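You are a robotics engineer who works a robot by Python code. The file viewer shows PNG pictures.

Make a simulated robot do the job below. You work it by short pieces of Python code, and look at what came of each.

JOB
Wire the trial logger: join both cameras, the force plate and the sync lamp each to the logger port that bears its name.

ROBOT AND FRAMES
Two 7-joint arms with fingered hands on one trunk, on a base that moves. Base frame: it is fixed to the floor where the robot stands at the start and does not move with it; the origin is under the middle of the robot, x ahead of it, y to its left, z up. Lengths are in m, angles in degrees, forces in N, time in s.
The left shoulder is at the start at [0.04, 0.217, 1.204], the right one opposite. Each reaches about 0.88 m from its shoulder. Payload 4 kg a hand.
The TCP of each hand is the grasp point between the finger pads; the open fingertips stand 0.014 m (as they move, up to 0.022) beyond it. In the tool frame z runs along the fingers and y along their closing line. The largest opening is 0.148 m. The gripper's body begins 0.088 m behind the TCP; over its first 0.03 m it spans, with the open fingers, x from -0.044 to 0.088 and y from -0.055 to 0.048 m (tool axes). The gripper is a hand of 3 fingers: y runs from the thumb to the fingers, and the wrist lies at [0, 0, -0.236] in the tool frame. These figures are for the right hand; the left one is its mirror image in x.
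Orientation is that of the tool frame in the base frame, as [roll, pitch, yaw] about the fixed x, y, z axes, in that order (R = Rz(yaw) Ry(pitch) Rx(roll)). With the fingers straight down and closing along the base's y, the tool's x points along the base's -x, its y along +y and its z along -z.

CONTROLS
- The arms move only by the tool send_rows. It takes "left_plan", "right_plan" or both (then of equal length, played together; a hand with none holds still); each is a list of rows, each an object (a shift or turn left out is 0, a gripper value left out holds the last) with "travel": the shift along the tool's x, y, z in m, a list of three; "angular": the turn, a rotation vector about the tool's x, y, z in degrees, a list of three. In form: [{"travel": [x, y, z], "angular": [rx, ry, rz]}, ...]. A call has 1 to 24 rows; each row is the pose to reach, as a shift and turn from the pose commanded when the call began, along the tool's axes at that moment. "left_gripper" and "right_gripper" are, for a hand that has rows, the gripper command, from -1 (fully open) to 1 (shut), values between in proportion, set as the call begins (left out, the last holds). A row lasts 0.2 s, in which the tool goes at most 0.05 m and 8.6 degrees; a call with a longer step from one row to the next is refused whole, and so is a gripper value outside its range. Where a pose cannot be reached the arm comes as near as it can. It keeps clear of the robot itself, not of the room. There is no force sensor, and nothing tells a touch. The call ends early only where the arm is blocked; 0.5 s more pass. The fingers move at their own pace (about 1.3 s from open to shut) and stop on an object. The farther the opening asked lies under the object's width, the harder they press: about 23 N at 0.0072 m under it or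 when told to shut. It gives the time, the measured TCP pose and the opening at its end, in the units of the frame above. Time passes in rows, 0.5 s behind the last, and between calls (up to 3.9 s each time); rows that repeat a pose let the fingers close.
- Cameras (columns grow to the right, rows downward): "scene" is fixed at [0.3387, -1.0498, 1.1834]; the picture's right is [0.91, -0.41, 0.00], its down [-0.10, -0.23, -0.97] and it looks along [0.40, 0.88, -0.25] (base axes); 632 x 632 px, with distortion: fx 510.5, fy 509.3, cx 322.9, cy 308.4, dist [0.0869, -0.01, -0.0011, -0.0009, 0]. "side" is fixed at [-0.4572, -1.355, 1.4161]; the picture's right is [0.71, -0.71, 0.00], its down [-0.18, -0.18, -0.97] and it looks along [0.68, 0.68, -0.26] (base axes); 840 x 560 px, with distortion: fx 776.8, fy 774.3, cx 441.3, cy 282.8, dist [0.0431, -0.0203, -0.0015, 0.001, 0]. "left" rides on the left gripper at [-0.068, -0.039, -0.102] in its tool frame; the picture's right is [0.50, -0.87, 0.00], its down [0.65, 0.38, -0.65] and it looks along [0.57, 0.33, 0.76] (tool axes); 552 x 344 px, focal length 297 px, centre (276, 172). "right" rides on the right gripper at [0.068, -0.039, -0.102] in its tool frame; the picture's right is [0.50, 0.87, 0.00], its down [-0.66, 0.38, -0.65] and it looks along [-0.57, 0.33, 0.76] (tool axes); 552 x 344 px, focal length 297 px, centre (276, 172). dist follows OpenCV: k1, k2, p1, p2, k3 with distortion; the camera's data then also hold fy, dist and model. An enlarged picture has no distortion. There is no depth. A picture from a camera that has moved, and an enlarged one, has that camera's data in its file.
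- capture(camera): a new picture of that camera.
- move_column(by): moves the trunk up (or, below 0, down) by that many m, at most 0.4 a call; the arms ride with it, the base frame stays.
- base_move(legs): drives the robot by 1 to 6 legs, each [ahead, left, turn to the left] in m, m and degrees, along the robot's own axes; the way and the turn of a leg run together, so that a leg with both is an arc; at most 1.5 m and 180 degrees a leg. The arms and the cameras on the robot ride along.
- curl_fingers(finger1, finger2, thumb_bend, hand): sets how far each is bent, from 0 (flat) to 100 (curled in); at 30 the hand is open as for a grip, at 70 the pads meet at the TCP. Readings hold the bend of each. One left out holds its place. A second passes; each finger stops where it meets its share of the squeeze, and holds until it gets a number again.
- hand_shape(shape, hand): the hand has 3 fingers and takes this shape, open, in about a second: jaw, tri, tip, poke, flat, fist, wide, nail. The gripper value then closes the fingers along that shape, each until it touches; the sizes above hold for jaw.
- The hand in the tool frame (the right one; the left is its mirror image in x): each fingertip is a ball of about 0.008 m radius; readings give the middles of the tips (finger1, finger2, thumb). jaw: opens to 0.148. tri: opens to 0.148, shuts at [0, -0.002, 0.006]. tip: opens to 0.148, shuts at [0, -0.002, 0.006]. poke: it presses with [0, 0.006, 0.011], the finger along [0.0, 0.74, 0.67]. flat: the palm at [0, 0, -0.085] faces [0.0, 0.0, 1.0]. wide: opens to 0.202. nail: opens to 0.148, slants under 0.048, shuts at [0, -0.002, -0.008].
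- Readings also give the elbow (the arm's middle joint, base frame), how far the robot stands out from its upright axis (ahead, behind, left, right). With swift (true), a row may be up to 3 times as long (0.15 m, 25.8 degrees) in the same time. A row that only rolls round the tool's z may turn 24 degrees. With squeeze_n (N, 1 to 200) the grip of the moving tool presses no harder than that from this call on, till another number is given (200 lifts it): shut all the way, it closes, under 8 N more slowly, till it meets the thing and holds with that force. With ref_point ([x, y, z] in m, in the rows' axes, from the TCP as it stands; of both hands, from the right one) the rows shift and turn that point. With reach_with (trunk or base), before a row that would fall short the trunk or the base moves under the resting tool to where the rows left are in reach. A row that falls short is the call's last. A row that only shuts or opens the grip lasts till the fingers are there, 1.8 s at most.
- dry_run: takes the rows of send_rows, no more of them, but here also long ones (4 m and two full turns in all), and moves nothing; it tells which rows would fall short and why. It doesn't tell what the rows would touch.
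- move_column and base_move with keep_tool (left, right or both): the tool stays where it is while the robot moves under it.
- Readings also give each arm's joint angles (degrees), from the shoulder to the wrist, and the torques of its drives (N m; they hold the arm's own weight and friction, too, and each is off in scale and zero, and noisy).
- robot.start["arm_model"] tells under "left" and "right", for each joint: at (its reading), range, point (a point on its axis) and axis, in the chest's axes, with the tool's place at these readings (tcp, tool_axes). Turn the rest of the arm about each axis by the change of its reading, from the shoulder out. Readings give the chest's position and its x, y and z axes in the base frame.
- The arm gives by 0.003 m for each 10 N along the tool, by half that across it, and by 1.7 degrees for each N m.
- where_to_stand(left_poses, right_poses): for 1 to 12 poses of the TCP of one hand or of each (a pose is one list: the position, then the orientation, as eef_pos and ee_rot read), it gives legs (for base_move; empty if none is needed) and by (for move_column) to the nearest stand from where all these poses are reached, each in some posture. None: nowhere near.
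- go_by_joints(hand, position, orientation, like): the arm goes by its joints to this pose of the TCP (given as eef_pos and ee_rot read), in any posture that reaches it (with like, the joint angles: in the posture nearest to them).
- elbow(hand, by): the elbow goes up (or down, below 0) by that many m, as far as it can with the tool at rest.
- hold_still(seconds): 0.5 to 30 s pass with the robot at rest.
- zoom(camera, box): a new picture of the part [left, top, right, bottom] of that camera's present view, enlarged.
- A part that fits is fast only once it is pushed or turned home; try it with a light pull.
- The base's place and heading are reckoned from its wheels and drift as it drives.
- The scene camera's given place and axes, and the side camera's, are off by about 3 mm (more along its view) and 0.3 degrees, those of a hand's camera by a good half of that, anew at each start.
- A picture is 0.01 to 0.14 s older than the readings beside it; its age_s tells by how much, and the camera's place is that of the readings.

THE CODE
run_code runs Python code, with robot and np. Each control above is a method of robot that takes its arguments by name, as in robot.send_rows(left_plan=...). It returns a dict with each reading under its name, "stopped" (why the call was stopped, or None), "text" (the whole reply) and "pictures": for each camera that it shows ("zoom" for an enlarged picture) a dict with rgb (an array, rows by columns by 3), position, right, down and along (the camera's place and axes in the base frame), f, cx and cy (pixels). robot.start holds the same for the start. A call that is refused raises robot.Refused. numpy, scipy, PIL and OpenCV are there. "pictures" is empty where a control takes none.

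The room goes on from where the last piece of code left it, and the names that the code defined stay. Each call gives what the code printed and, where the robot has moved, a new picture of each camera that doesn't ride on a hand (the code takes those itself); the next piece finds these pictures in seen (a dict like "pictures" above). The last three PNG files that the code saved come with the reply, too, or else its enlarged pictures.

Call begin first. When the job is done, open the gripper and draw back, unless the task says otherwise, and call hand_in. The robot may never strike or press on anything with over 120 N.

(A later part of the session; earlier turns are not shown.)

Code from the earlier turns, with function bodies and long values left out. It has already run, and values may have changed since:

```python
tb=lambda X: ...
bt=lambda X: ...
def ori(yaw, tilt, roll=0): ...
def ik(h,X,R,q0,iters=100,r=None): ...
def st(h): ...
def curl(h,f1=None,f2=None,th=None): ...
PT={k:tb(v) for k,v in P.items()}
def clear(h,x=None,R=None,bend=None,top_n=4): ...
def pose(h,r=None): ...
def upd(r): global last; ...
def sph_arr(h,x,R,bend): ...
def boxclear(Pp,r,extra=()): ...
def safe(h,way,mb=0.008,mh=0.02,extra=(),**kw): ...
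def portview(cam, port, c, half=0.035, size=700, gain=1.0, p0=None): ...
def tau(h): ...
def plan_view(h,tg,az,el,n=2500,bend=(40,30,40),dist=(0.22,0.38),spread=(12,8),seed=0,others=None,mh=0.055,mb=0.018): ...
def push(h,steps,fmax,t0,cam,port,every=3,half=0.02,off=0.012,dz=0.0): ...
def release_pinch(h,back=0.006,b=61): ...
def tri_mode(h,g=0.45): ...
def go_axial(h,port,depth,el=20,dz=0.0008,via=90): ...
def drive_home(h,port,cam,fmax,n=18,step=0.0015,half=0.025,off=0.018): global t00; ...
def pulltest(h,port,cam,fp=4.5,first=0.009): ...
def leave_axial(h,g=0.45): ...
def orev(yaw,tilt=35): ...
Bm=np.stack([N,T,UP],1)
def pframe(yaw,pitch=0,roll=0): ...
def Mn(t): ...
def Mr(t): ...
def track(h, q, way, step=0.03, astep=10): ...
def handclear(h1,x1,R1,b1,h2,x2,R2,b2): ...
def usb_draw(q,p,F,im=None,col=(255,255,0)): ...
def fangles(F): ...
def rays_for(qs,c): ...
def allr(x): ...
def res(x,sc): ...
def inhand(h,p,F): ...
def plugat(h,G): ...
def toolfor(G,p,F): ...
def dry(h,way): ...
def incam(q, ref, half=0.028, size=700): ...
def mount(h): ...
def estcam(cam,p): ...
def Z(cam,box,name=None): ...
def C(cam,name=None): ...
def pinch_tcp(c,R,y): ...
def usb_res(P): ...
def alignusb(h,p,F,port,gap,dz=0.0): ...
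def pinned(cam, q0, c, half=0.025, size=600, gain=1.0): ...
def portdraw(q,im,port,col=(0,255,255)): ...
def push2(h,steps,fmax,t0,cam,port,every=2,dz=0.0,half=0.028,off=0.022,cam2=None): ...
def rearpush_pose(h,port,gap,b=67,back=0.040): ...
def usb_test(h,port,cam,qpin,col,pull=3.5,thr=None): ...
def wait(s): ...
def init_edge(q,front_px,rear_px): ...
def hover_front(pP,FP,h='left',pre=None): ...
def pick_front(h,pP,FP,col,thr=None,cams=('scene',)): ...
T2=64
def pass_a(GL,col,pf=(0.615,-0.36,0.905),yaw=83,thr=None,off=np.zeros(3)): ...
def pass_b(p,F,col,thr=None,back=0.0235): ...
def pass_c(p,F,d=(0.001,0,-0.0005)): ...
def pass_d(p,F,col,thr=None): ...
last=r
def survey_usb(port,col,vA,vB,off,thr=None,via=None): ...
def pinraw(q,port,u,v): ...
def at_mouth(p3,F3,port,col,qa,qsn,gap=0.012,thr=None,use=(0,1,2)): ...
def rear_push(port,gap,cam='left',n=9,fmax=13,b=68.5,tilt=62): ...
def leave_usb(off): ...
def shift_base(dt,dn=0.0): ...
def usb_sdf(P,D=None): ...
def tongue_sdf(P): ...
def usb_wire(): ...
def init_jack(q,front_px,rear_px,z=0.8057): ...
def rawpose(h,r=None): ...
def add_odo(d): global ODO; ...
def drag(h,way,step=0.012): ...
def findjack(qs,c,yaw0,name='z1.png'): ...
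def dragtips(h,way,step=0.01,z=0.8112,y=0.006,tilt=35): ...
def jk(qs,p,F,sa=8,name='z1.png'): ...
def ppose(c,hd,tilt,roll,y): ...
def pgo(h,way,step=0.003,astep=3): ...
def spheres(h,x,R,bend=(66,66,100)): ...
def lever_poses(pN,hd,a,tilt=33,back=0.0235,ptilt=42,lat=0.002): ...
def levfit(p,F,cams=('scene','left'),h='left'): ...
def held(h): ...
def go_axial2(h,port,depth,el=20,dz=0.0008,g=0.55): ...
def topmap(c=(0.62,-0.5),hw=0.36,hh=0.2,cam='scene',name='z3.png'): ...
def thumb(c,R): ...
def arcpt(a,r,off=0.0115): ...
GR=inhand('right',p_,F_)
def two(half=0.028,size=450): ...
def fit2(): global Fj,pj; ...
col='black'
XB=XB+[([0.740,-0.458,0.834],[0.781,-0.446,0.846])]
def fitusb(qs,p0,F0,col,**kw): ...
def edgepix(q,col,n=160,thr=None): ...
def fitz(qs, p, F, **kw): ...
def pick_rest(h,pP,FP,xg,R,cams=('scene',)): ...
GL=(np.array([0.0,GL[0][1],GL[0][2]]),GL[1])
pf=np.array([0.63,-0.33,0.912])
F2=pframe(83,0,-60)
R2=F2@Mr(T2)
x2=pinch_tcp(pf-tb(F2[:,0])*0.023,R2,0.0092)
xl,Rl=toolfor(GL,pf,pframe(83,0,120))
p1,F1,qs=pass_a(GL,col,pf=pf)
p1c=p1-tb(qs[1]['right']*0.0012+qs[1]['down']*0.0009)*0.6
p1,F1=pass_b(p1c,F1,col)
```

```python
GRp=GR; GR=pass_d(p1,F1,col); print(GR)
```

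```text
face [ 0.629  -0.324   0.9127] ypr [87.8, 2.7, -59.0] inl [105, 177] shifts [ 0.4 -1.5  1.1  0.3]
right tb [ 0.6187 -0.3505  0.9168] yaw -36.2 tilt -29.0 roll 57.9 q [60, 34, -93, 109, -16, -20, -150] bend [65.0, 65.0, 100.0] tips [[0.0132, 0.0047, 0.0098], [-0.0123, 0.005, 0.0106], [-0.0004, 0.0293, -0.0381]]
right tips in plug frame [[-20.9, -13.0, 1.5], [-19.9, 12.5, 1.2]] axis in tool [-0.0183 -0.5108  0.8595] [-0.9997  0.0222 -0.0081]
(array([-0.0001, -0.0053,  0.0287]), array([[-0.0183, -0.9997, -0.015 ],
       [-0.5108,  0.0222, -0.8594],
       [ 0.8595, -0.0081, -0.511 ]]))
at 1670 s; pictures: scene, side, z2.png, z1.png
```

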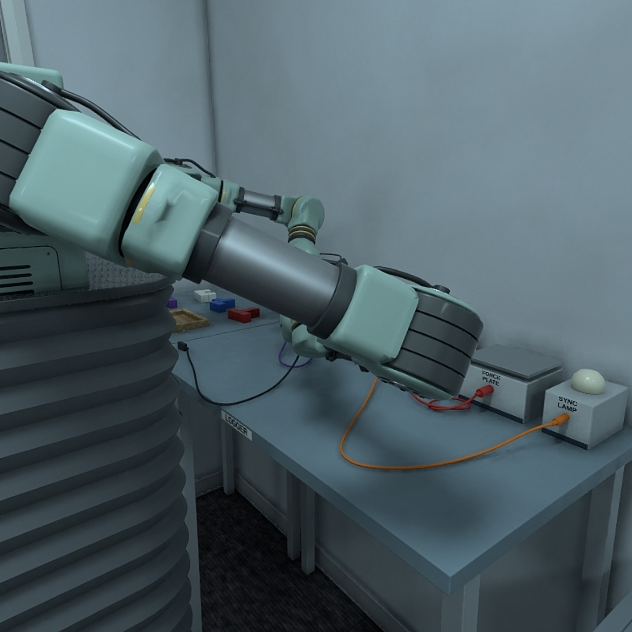

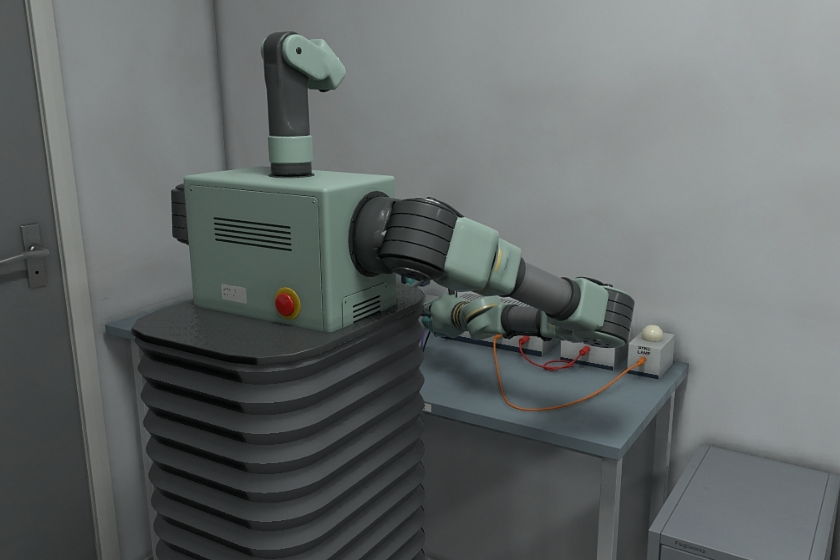

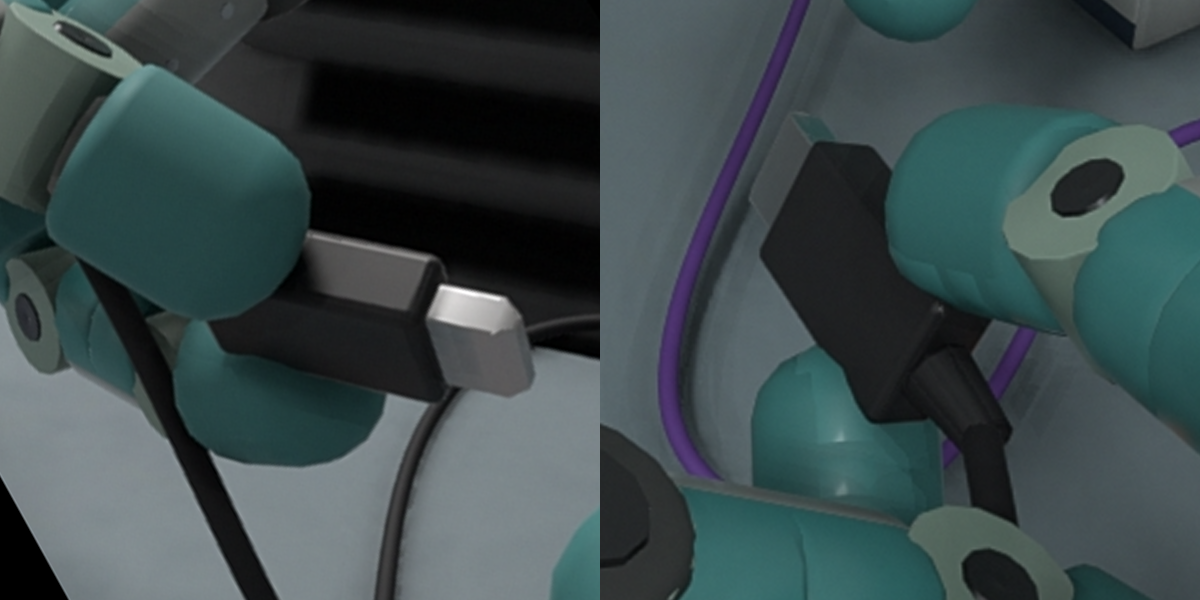

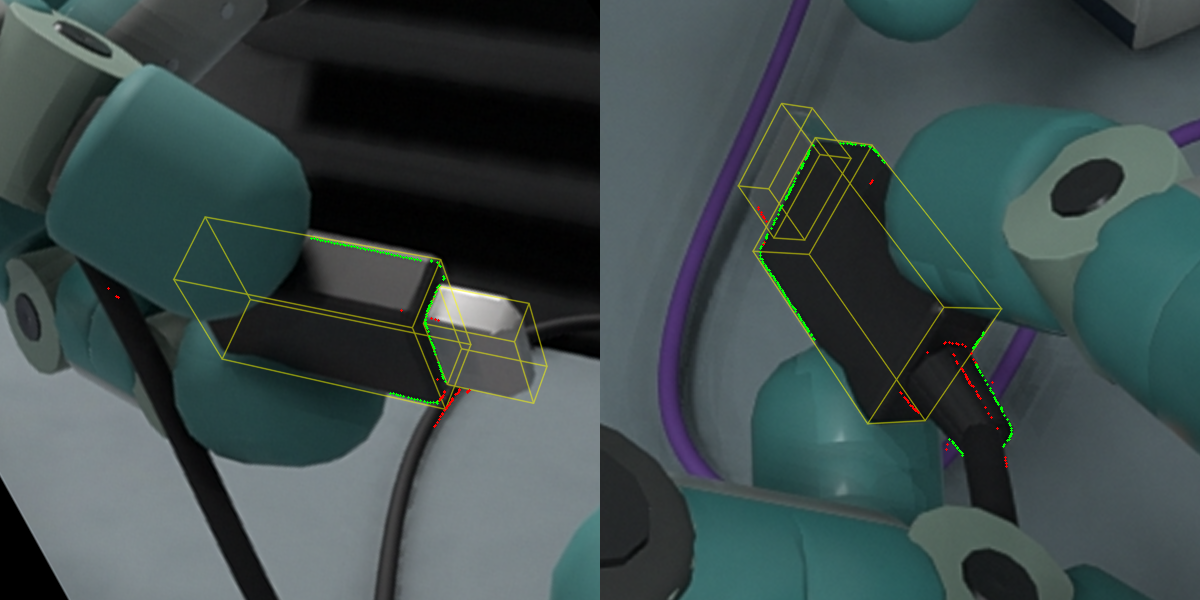

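```python
port='L_wide'; pt=PT[port]; OFF=np.zeros(3)
X,R=pose('left'); safe('left',[(tb(X)+[0,0.04,0.04],R),(np.array([0.58,-0.14,1.02]),ori(140,-10))],mh=0.008)
w=[toolfor(GR,[0.655,-0.35,0.91],pframe(40,0,-25)),toolfor(GR,[0.69,pt[1],0.885],pframe(0,0,0))]
safe('right',w,step=0.012,astep=4); st('right'); print('elbow',tb(np.array(last['right_elbow'])),held('right'))
xe,Re=toolfor(GR,pt,Bm); print(clear('right',xe,Re), [ (round(boxclear(*sph_arr('right',xe,Re,last['right_bend'])[:2],[b]),4)) for b in XB])
```

```text
right tb [ 0.6626 -0.3876  0.895 ] yaw 177.3 tilt -59.3 roll -1.0 q [33, 2, -56, 108, 15, -111, -88] bend [65.0, 65.0, 100.0] tips [[0.0132, 0.0047, 0.0098], [-0.0123, 0.005, 0.0106], [-0.0004, 0.0293, -0.0381]]
elbow [ 0.3515 -0.6175  0.898 ] True
[(('f20', 'logger'), np.float64(17.2)), (('f10', 'logger'), np.float64(17.8)), (('f10', 'table'), np.float64(30.6)), (('f11', 'table'), np.float64(30.8))] [np.float64(0.0172), np.float64(0.0158), np.float64(0.0172)]
at 1687 s; pictures: scene, side
```

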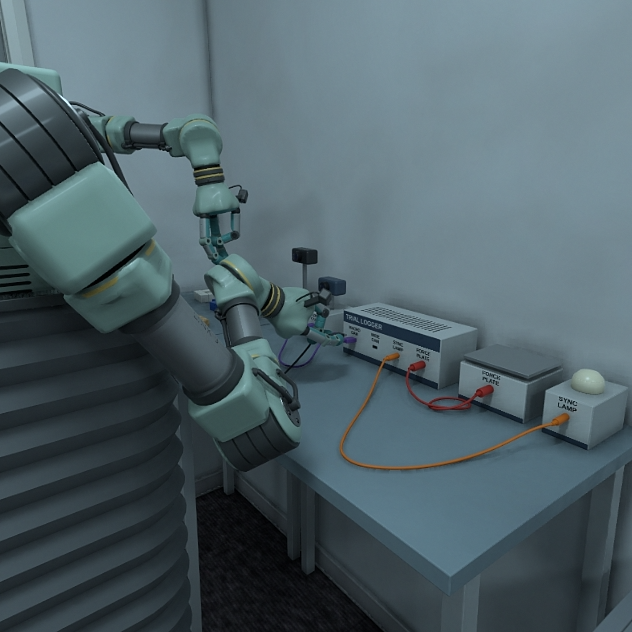

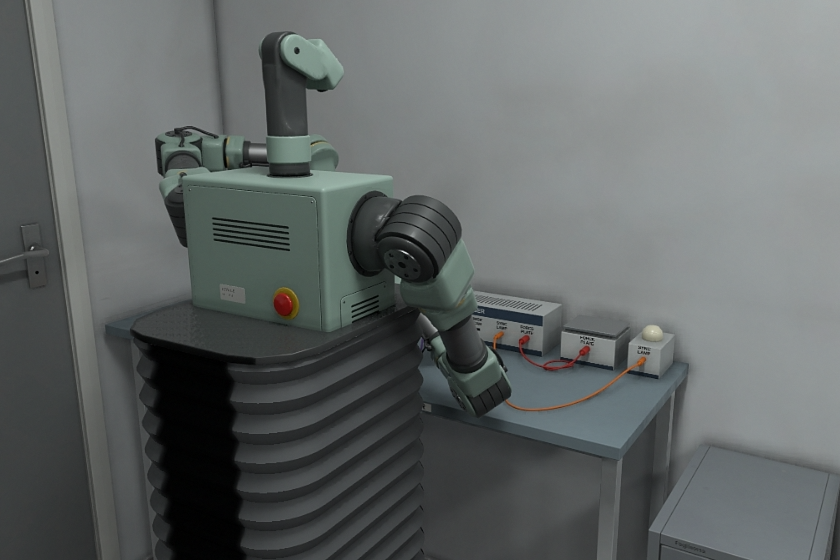

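```python
upd(robot.elbow(hand='right',by=0.12)); print('elbow',tb(np.array(last['right_elbow'])),last.get('stopped'))
upd(robot.elbow(hand='right',by=0.10)); print('elbow',tb(np.array(last['right_elbow'])),last.get('stopped')); st('right')
curl('left',40,30,40)
topmap(c=(0.62,-0.3),hw=0.36,hh=0.2)
```

```text
elbow [ 0.4555 -0.666   1.0062] None
elbow [ 0.4966 -0.649   1.1005] None
right tb [ 0.6626 -0.3875  0.8951] yaw 177.1 tilt -59.3 roll -1.1 q [77, 8, -110, 108, 53, -117, -28] bend [65.0, 65.0, 100.0] tips [[0.0132, 0.0047, 0.0098], [-0.0123, 0.005, 0.0106], [-0.0004, 0.0293, -0.0381]]
map: t=0.060-0.0005*u, n=0.820-0.0005*v
at 1691 s; pictures: scene, side, z3.png
```

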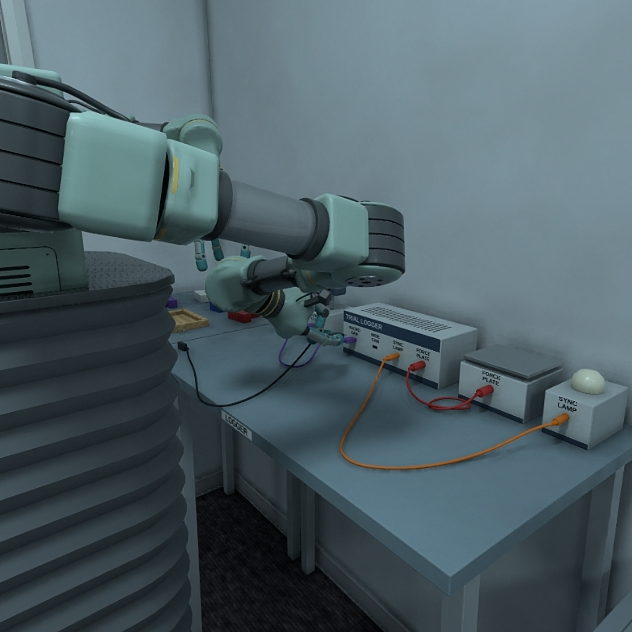

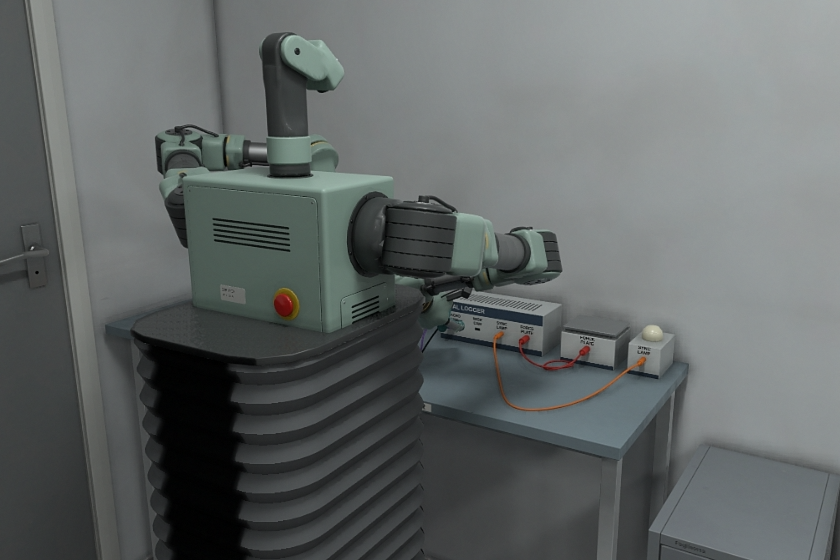

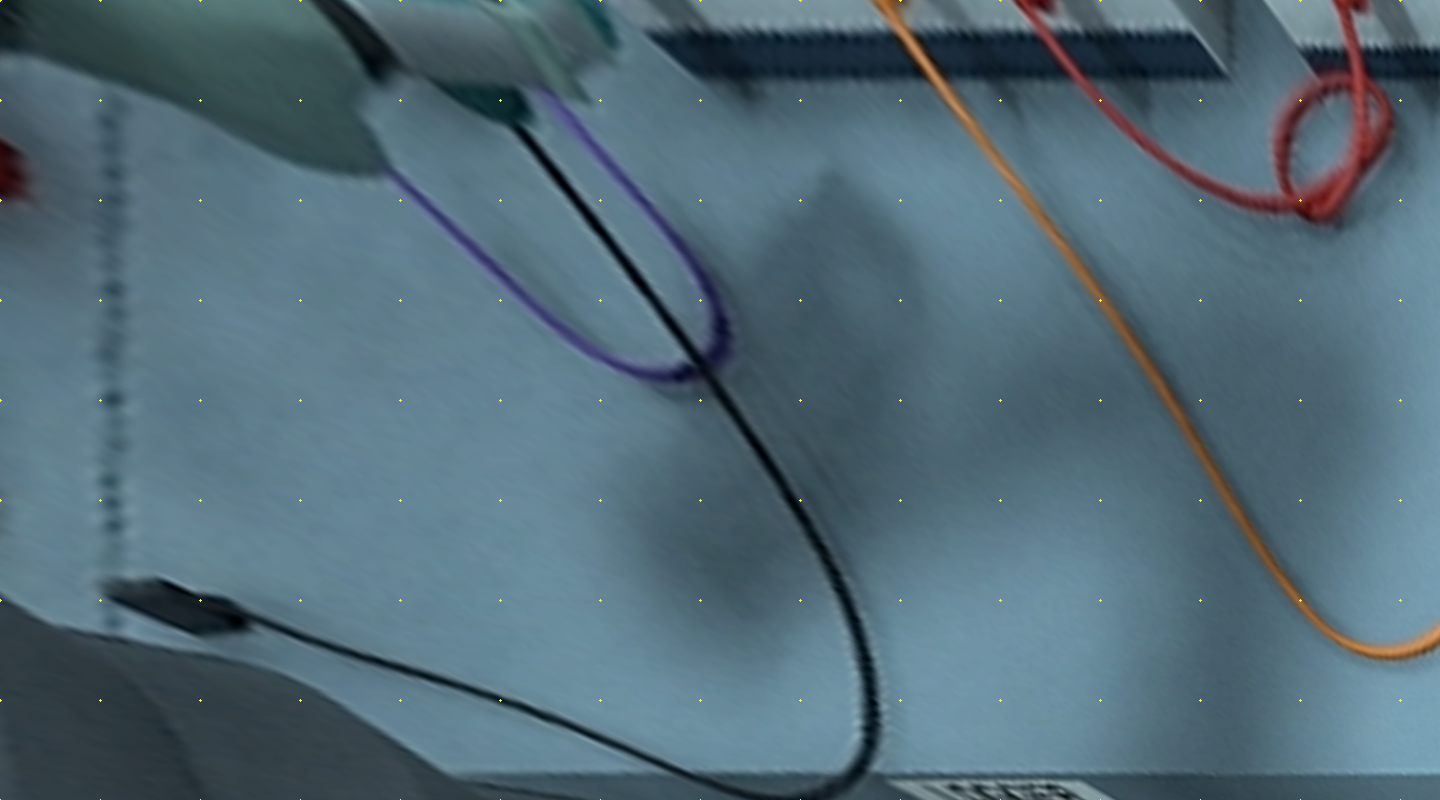

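```python
w=[toolfor(GR,pt+[-0.04,0,0.025],Bm),toolfor(GR,pt+[-0.03,0,0],Bm)]
safe('right',w,step=0.01,astep=4,extra=XB); st('right'); print('elbow',tb(np.array(last['right_elbow'])),held('right'))
tg=[pt-[0.002,0,0],pt-[0.018,0,0],pt-[0.033,0,0]]
vA=plan_view('left',tg,-75,-20); vB=plan_view('left',tg,-60,-55)
```

```text
right tb [ 0.7234 -0.3876  0.8502] yaw 177.3 tilt -59.2 roll -1.0 q [76, 6, -114, 91, 42, -96, -37] bend [65.0, 65.0, 100.0] tips [[0.0132, 0.0047, 0.0098], [-0.0123, 0.005, 0.0106], [0.0004, 0.0292, -0.0385]]
elbow [ 0.4964 -0.6372  1.0964] True
view [-75.936, -20.687, 0.331, 27.458, 0.019, 0.093, 0.022, 0.012] [ 0.7029 -0.2034  0.9027] -143 [ 83.  39. -94.  69. -90.  77.  38.]
view [-62.506, -55.032, 0.3, 9.789, 0.046, 0.07, 0.022, 0.016] [ 0.749  -0.3043  0.9985] -107 [  96.   17.  -95.   59. -112.   96.   86.]
at 1694 s; pictures: scene, side
```

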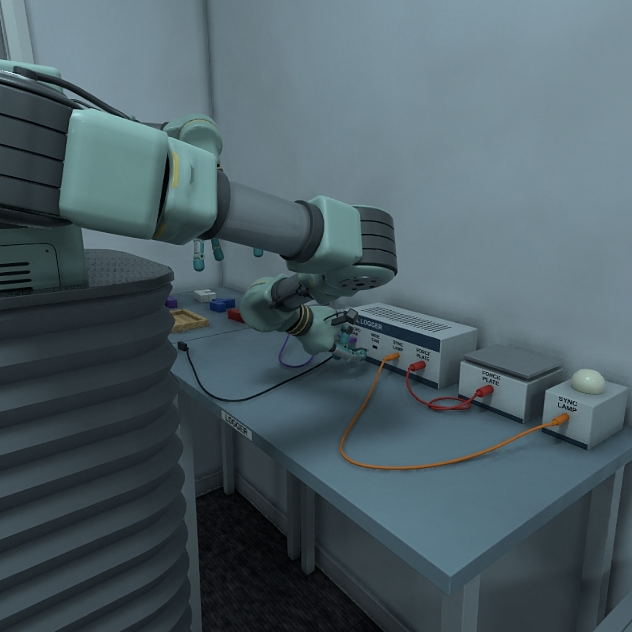

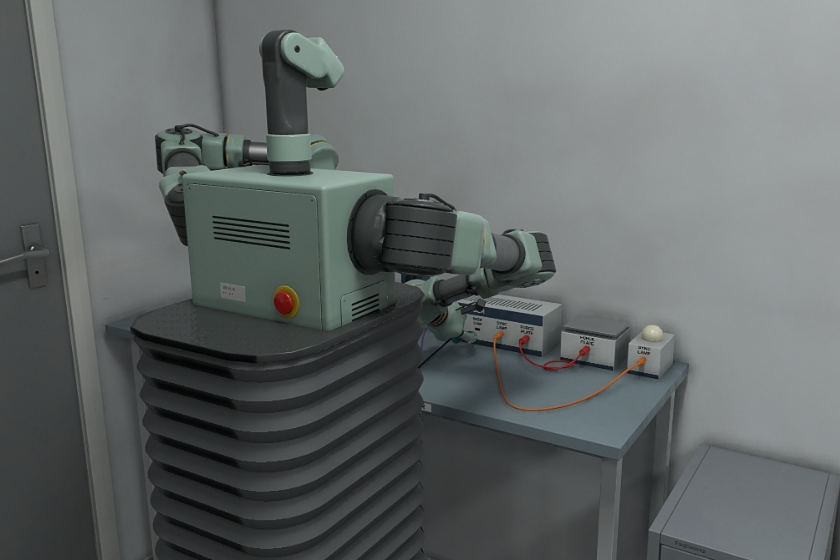

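```python
p3,F3,qa,qsn=survey_usb(port,col,vA,vB,OFF)
```

```text
left port not found
left port seen 12.3 5.6 shift mm [ 0.2514 -0.7697  2.1483]
right port seen 13.5 5.9 shift mm [ 0.3341 -1.0065 -0.2899]
scene port seen 13.5 5.8 shift mm [-0.0759  0.0998  0.0515]
face [ 0.7504 -0.3868  0.8402] ypr [1.1, -2.9, -1.9] inl [137, 260, 203] shifts [-0.3  0.6  0.4 -1.  -1.1 -0.6]
[-30.2855   1.3539   0.0196]
at 1702 s; pictures: scene, side, z2.png, z1.png
```

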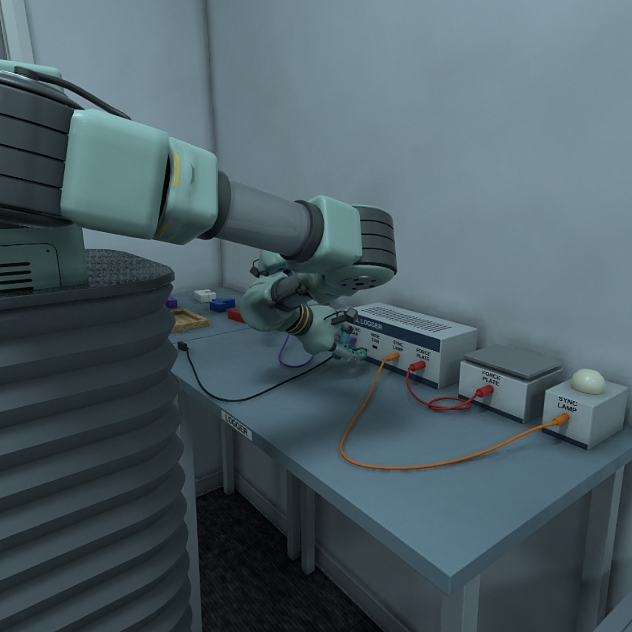

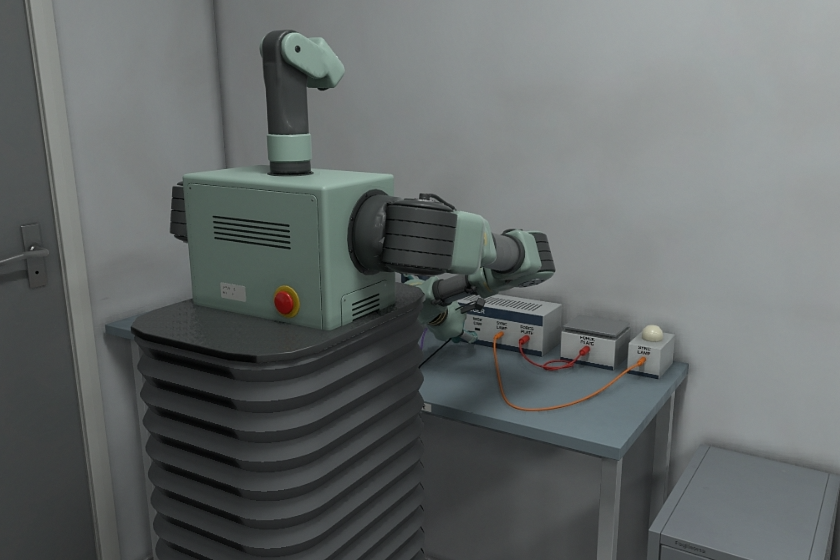

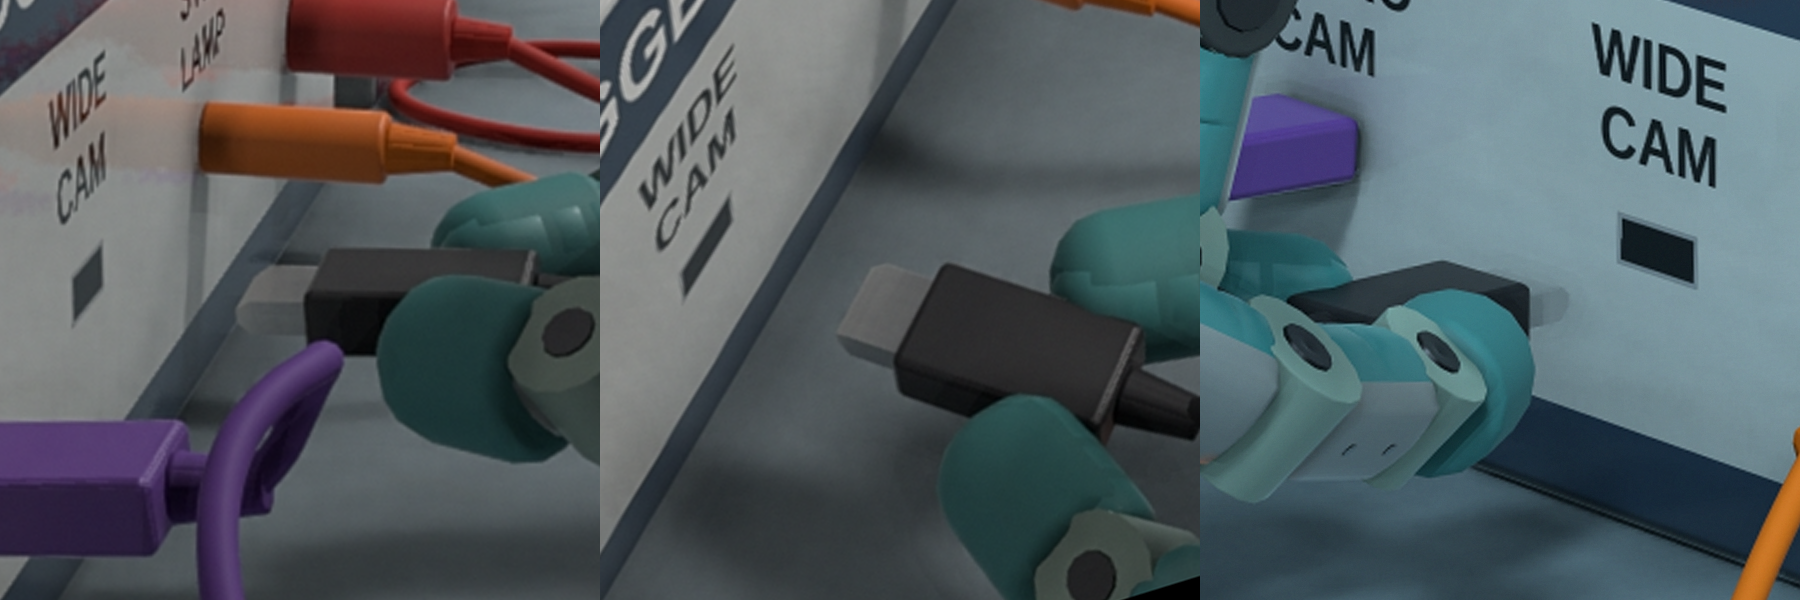

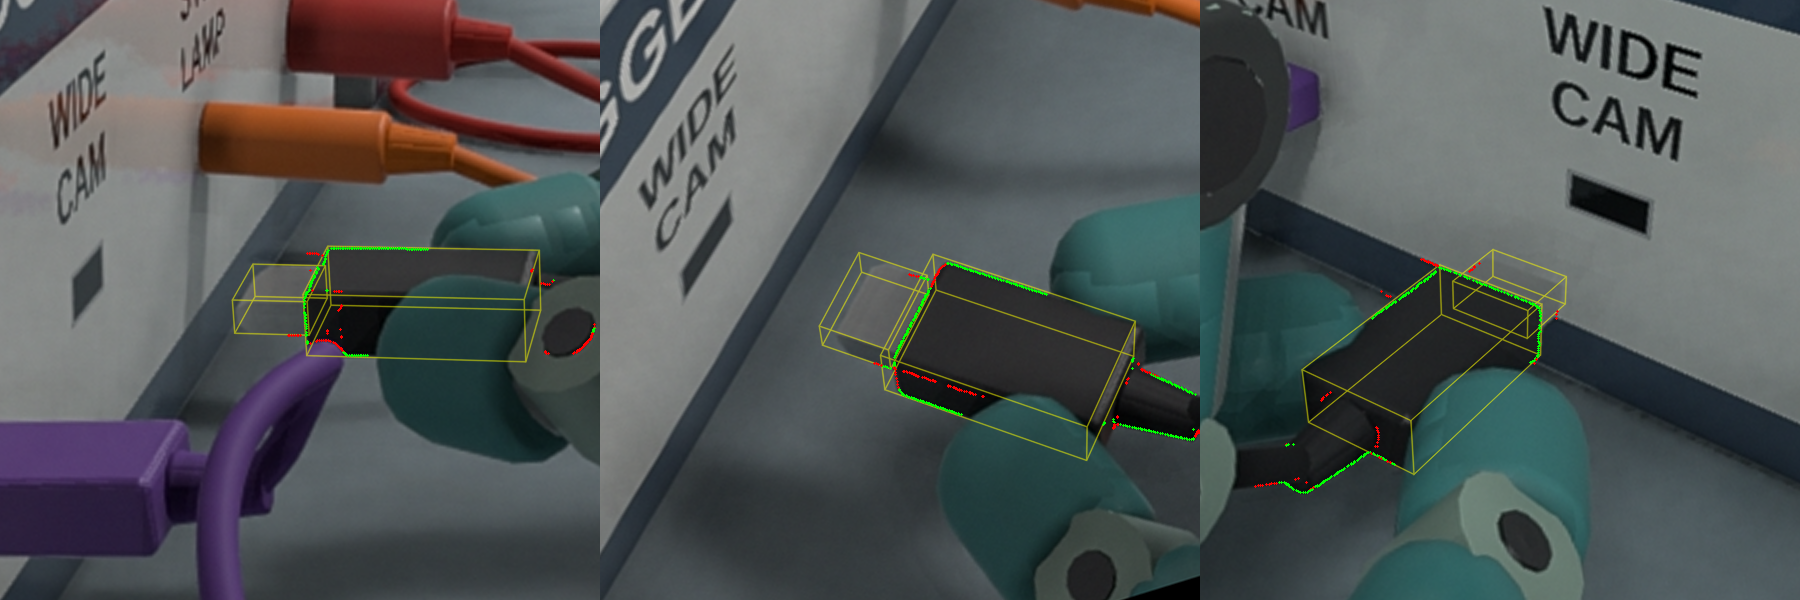

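```python
qr=portview('right',port,pt-[0.028,0,0],0.032,600); qa2=pinned('left',qa,pt-[0.028,0,0],0.032,600,gain=1.3); qs2=pinned('scene',qsn,pt-[0.028,0,0],0.032,600,gain=1.4)
p3b,F3b=fitusb([qa2,qs2,qr],p3,F3,col,shift=0.0004); print((p3b-pt)*1000, plugat('right',GR)[0]-pt, fangles(plugat('right',GR)[1]))
```

```text
right port seen 13.5 5.7 shift mm [ 0.3276 -0.9927 -0.2882]
face [ 0.7506 -0.3879  0.8402] ypr [1.0, -3.4, -1.7] inl [158, 189, 195] shifts [-0.1  0.3  0.   0.1 -0.2 -0.4]
[-30.1189   0.2632   0.0485] [-0.0302  0.0006  0.0005] (np.float64(0.1), np.float64(0.0), np.float64(-0.1))
at 1702 s; pictures: z1.png
```

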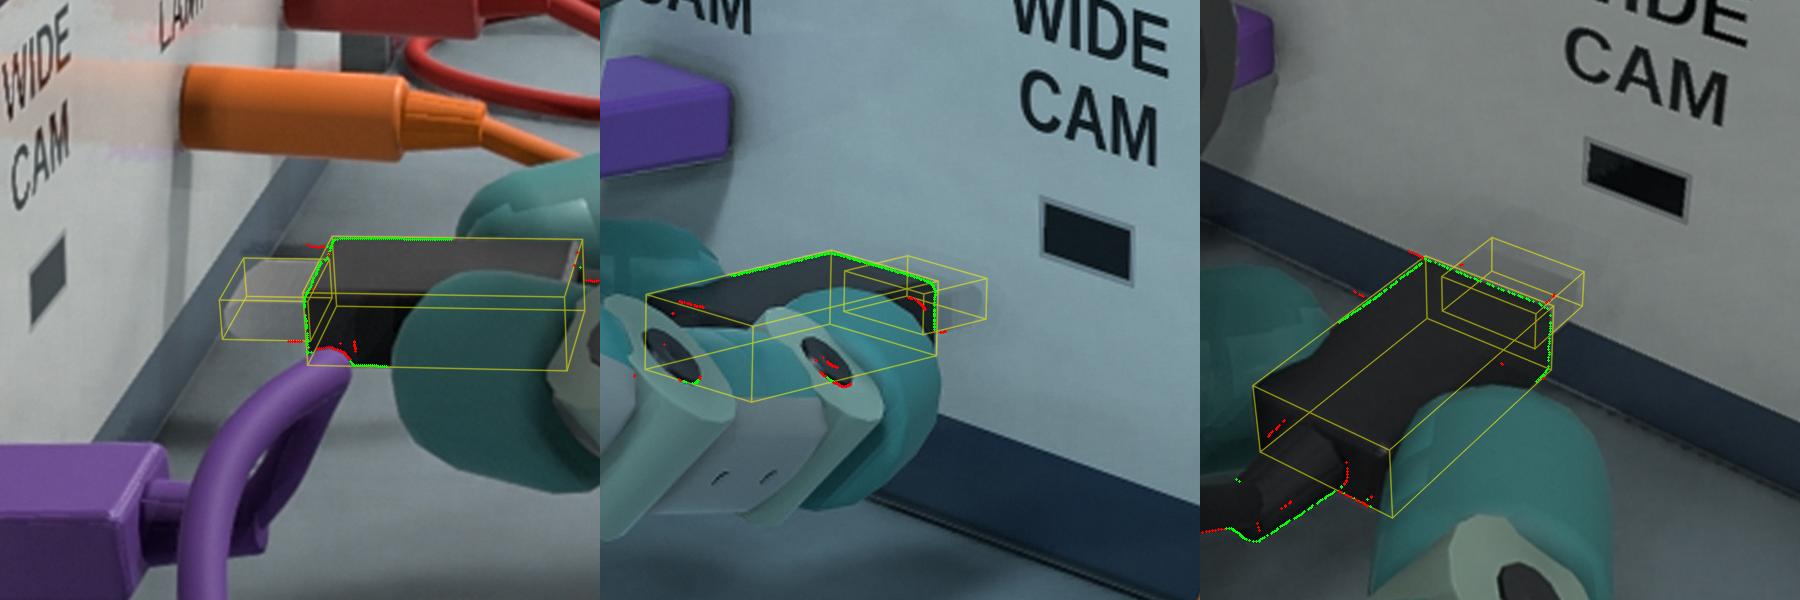

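```python
p4,F4=at_mouth(p3b,F3b,port,col,qa,qsn,0.013)
```

```text
right port seen 13.5 5.8 shift mm [-0.0228 -0.614  -0.5184]
face [ 0.7669 -0.3882  0.8405] ypr [-0.2, -0.1, 0.1] inl [131, 142, 178] shifts [-0.2  0.1  0.   0.1 -0.1 -0.1]
[-13.8505  -0.0753   0.3097] tips [[-21.1, -12.1, -0.2], [-19.7, 13.3, 0.3]]
at 1703 s; pictures: scene, side, z2.png, z1.png
```

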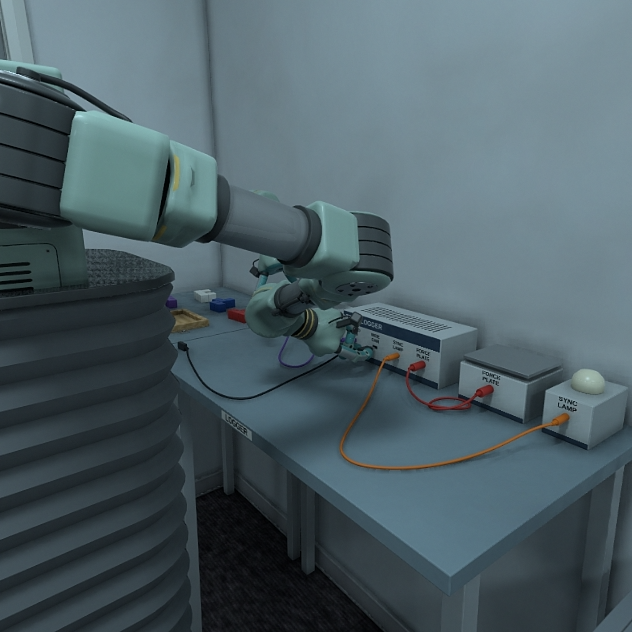

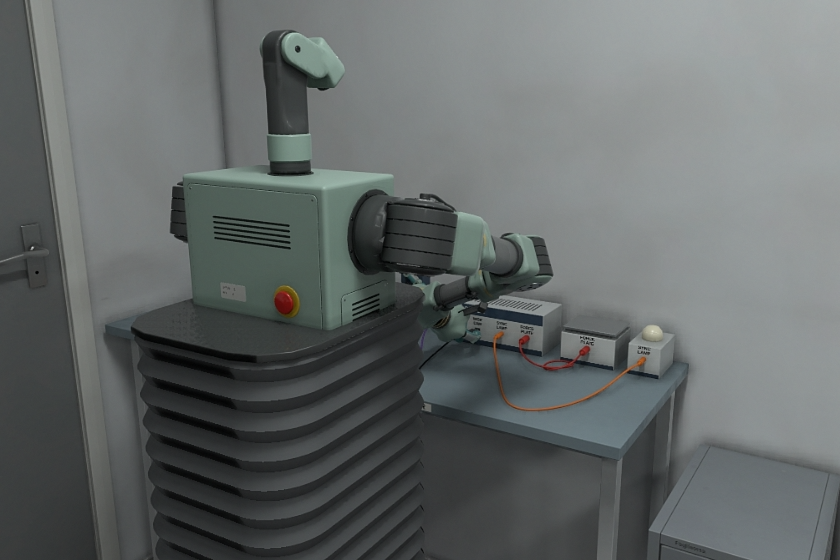

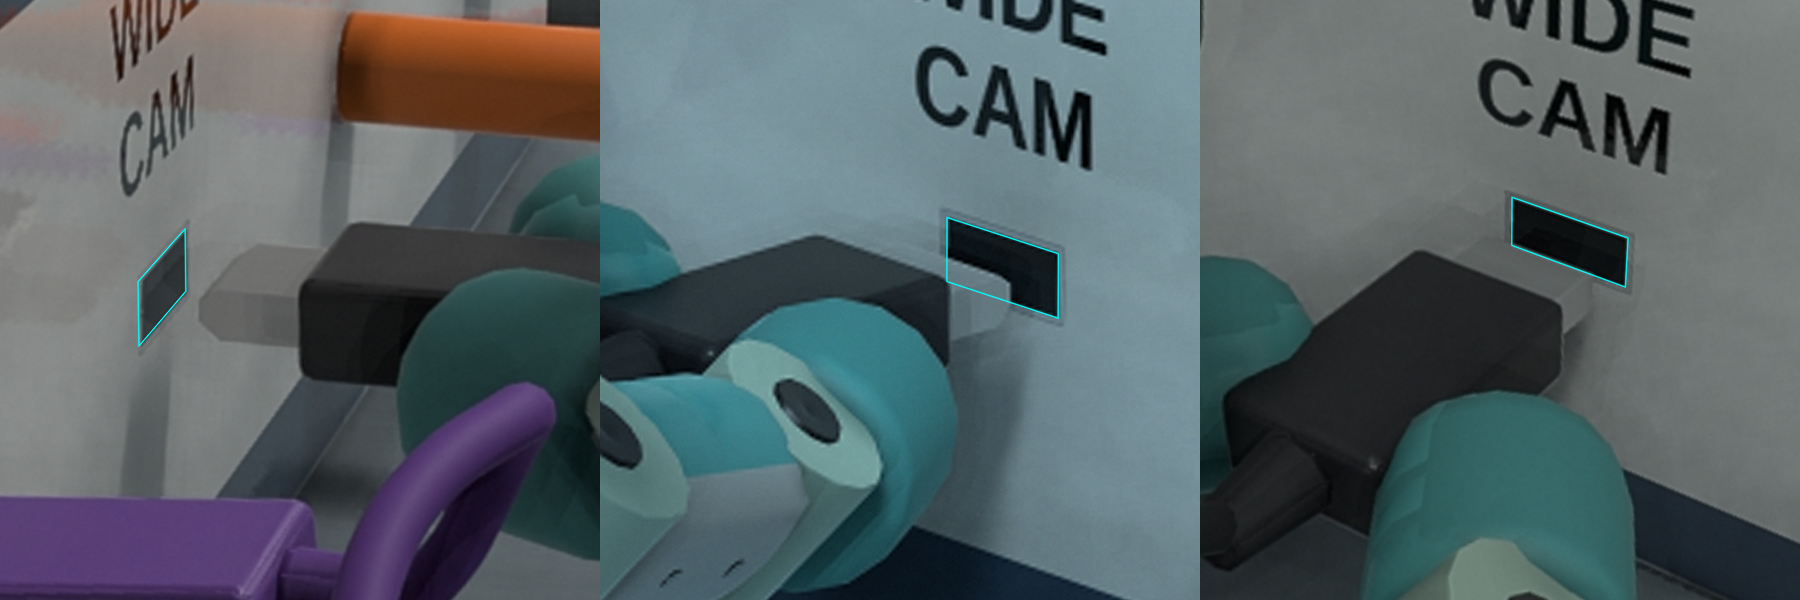

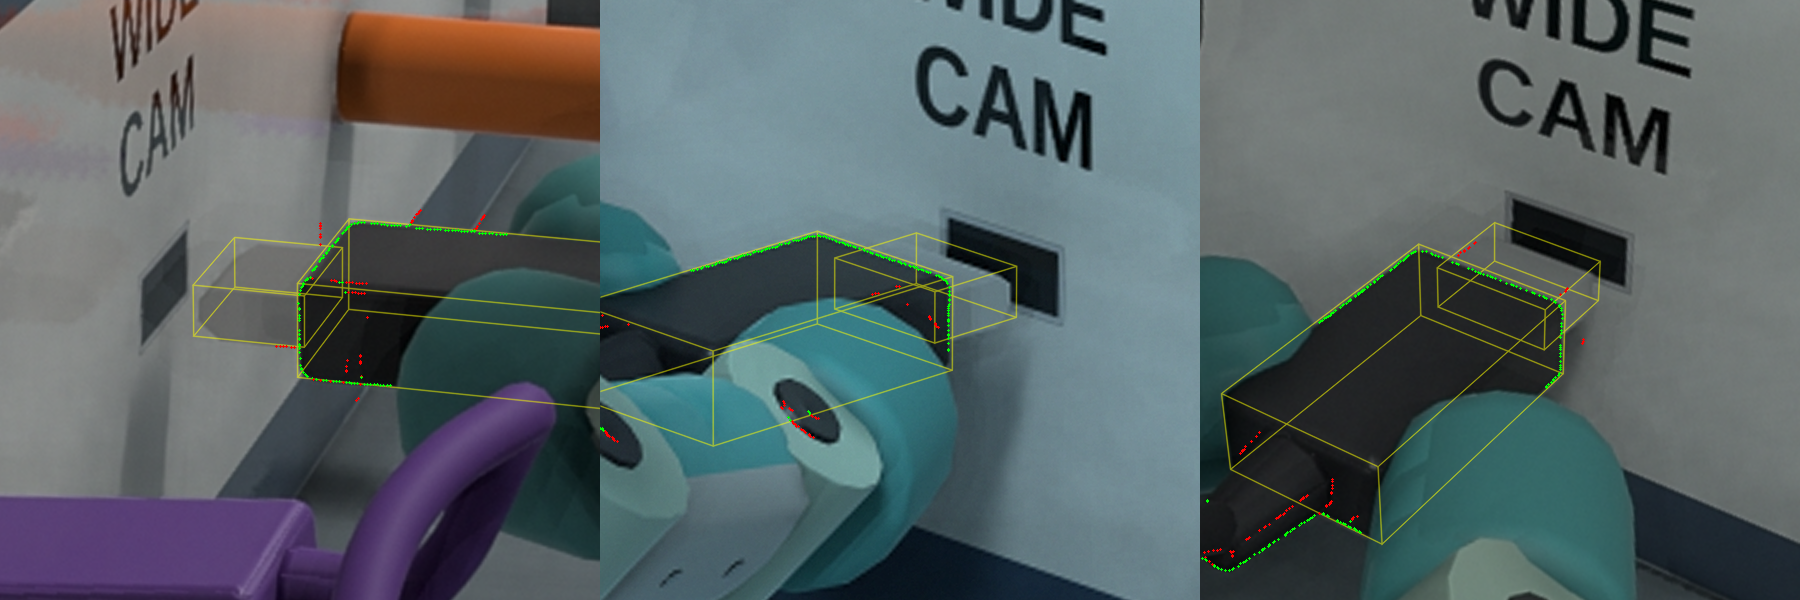

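```python
alignusb('right',p4,F4,port,0.0105,dz=0.0003); t0=tau('right')
push2('right',[0.0013]*9,8,t0,'left',port,cam2='right',dz=0.00012,half=0.022,off=0.014)
```

```text
0 [ 0.7  0.9 -0.8] [[-30.3, 0.2], [-28.9, 0.6], [-83.7, 2.0]] 0.7449 0.7443
1 [ 1.3  0.8 -1.2] [[-29.0, 0.3], [-27.6, 0.7], [-82.4, 2.1]] 0.7455 0.7456
2 [-3.7  0.2  0.7] [[-27.9, -0.1], [-26.3, 0.9], [-81.1, 2.2]] 0.7453 0.7469
3 [-3.2 -0.4  0.2] [[-26.6, -0.0], [-25.0, 1.0], [-79.8, 2.3]] 0.7467 0.7482
4 [-5.  -0.1  0.6] [[-25.3, 0.1], [-23.7, 1.1], [-78.5, 2.5]] 0.7477 0.7495
5 [-3.3  0.9 -1.1] [[-24.0, 0.2], [-24.0, 0.2], [-77.2, 2.6]] 0.7483 0.7508
6 [-8.3 -0.3  1.3] [[-22.7, 0.3], [-22.7, 0.4], [-75.9, 2.7]] 0.7489 0.7521
at 1708 s; pictures: scene, side, z1.png
```

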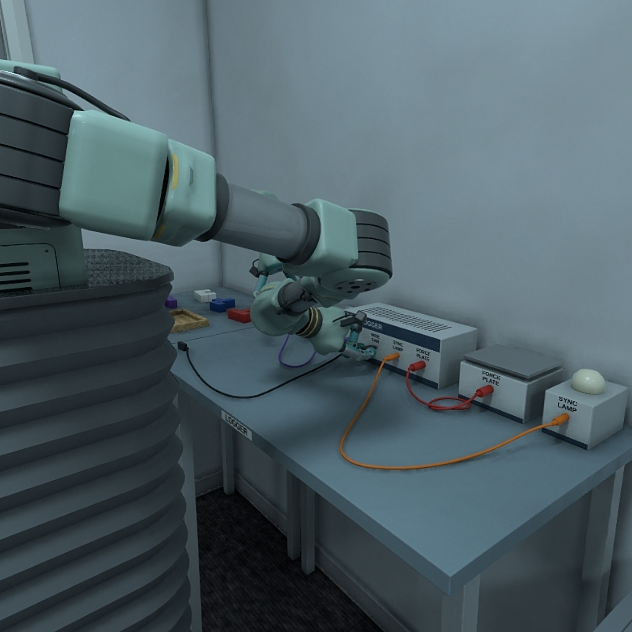

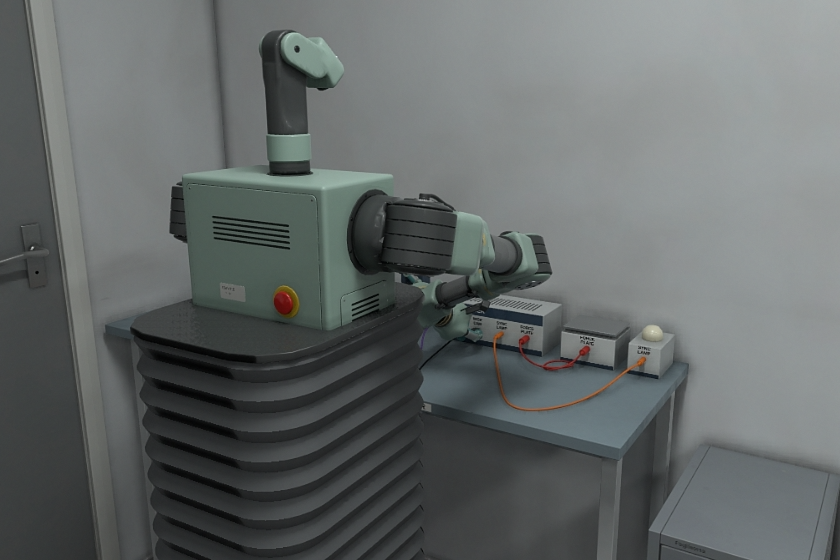

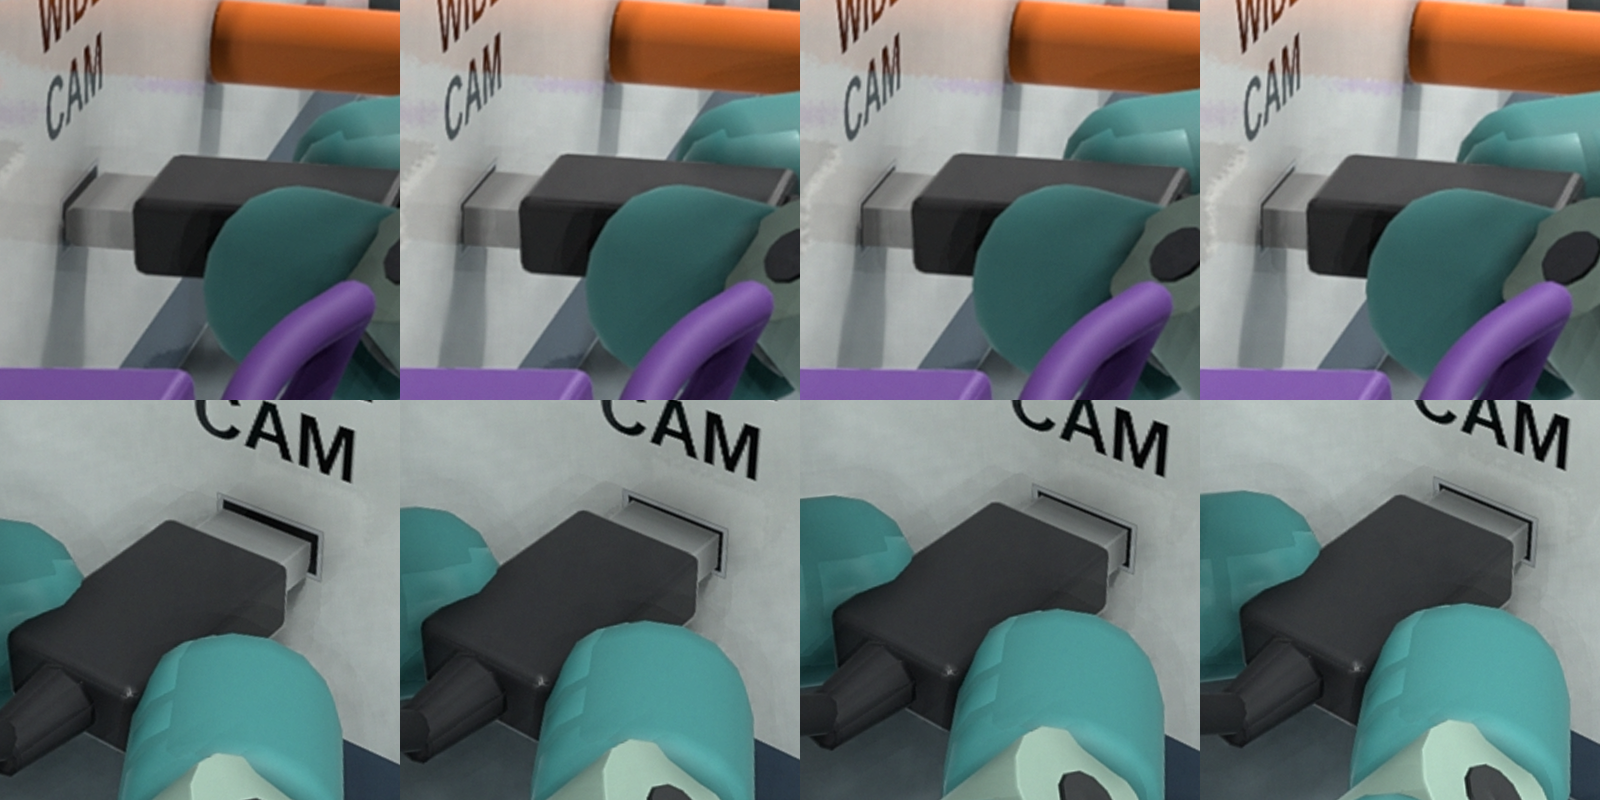

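```python
push2('right',[0.0012]*3,10,t0,'left',port,cam2='right',every=1,dz=0.00012,half=0.022,off=0.014)
```

```text
0 [-8.2  0.1  0.4] [[-21.5, 0.5], [-21.5, 0.5], [-74.7, 2.8]] 0.7494 0.7533
1 [-3.9  0.6 -0.3] [[-20.3, 0.6], [-20.1, 0.1], [-73.5, 2.9]] 0.7524 0.7545
2 [-7.4 -0.6  1.3] [[-19.1, 0.7], [-18.9, 0.2], [-73.5, 2.8]] 0.7528 0.7557
at 1710 s; pictures: scene, side, z1.png
```

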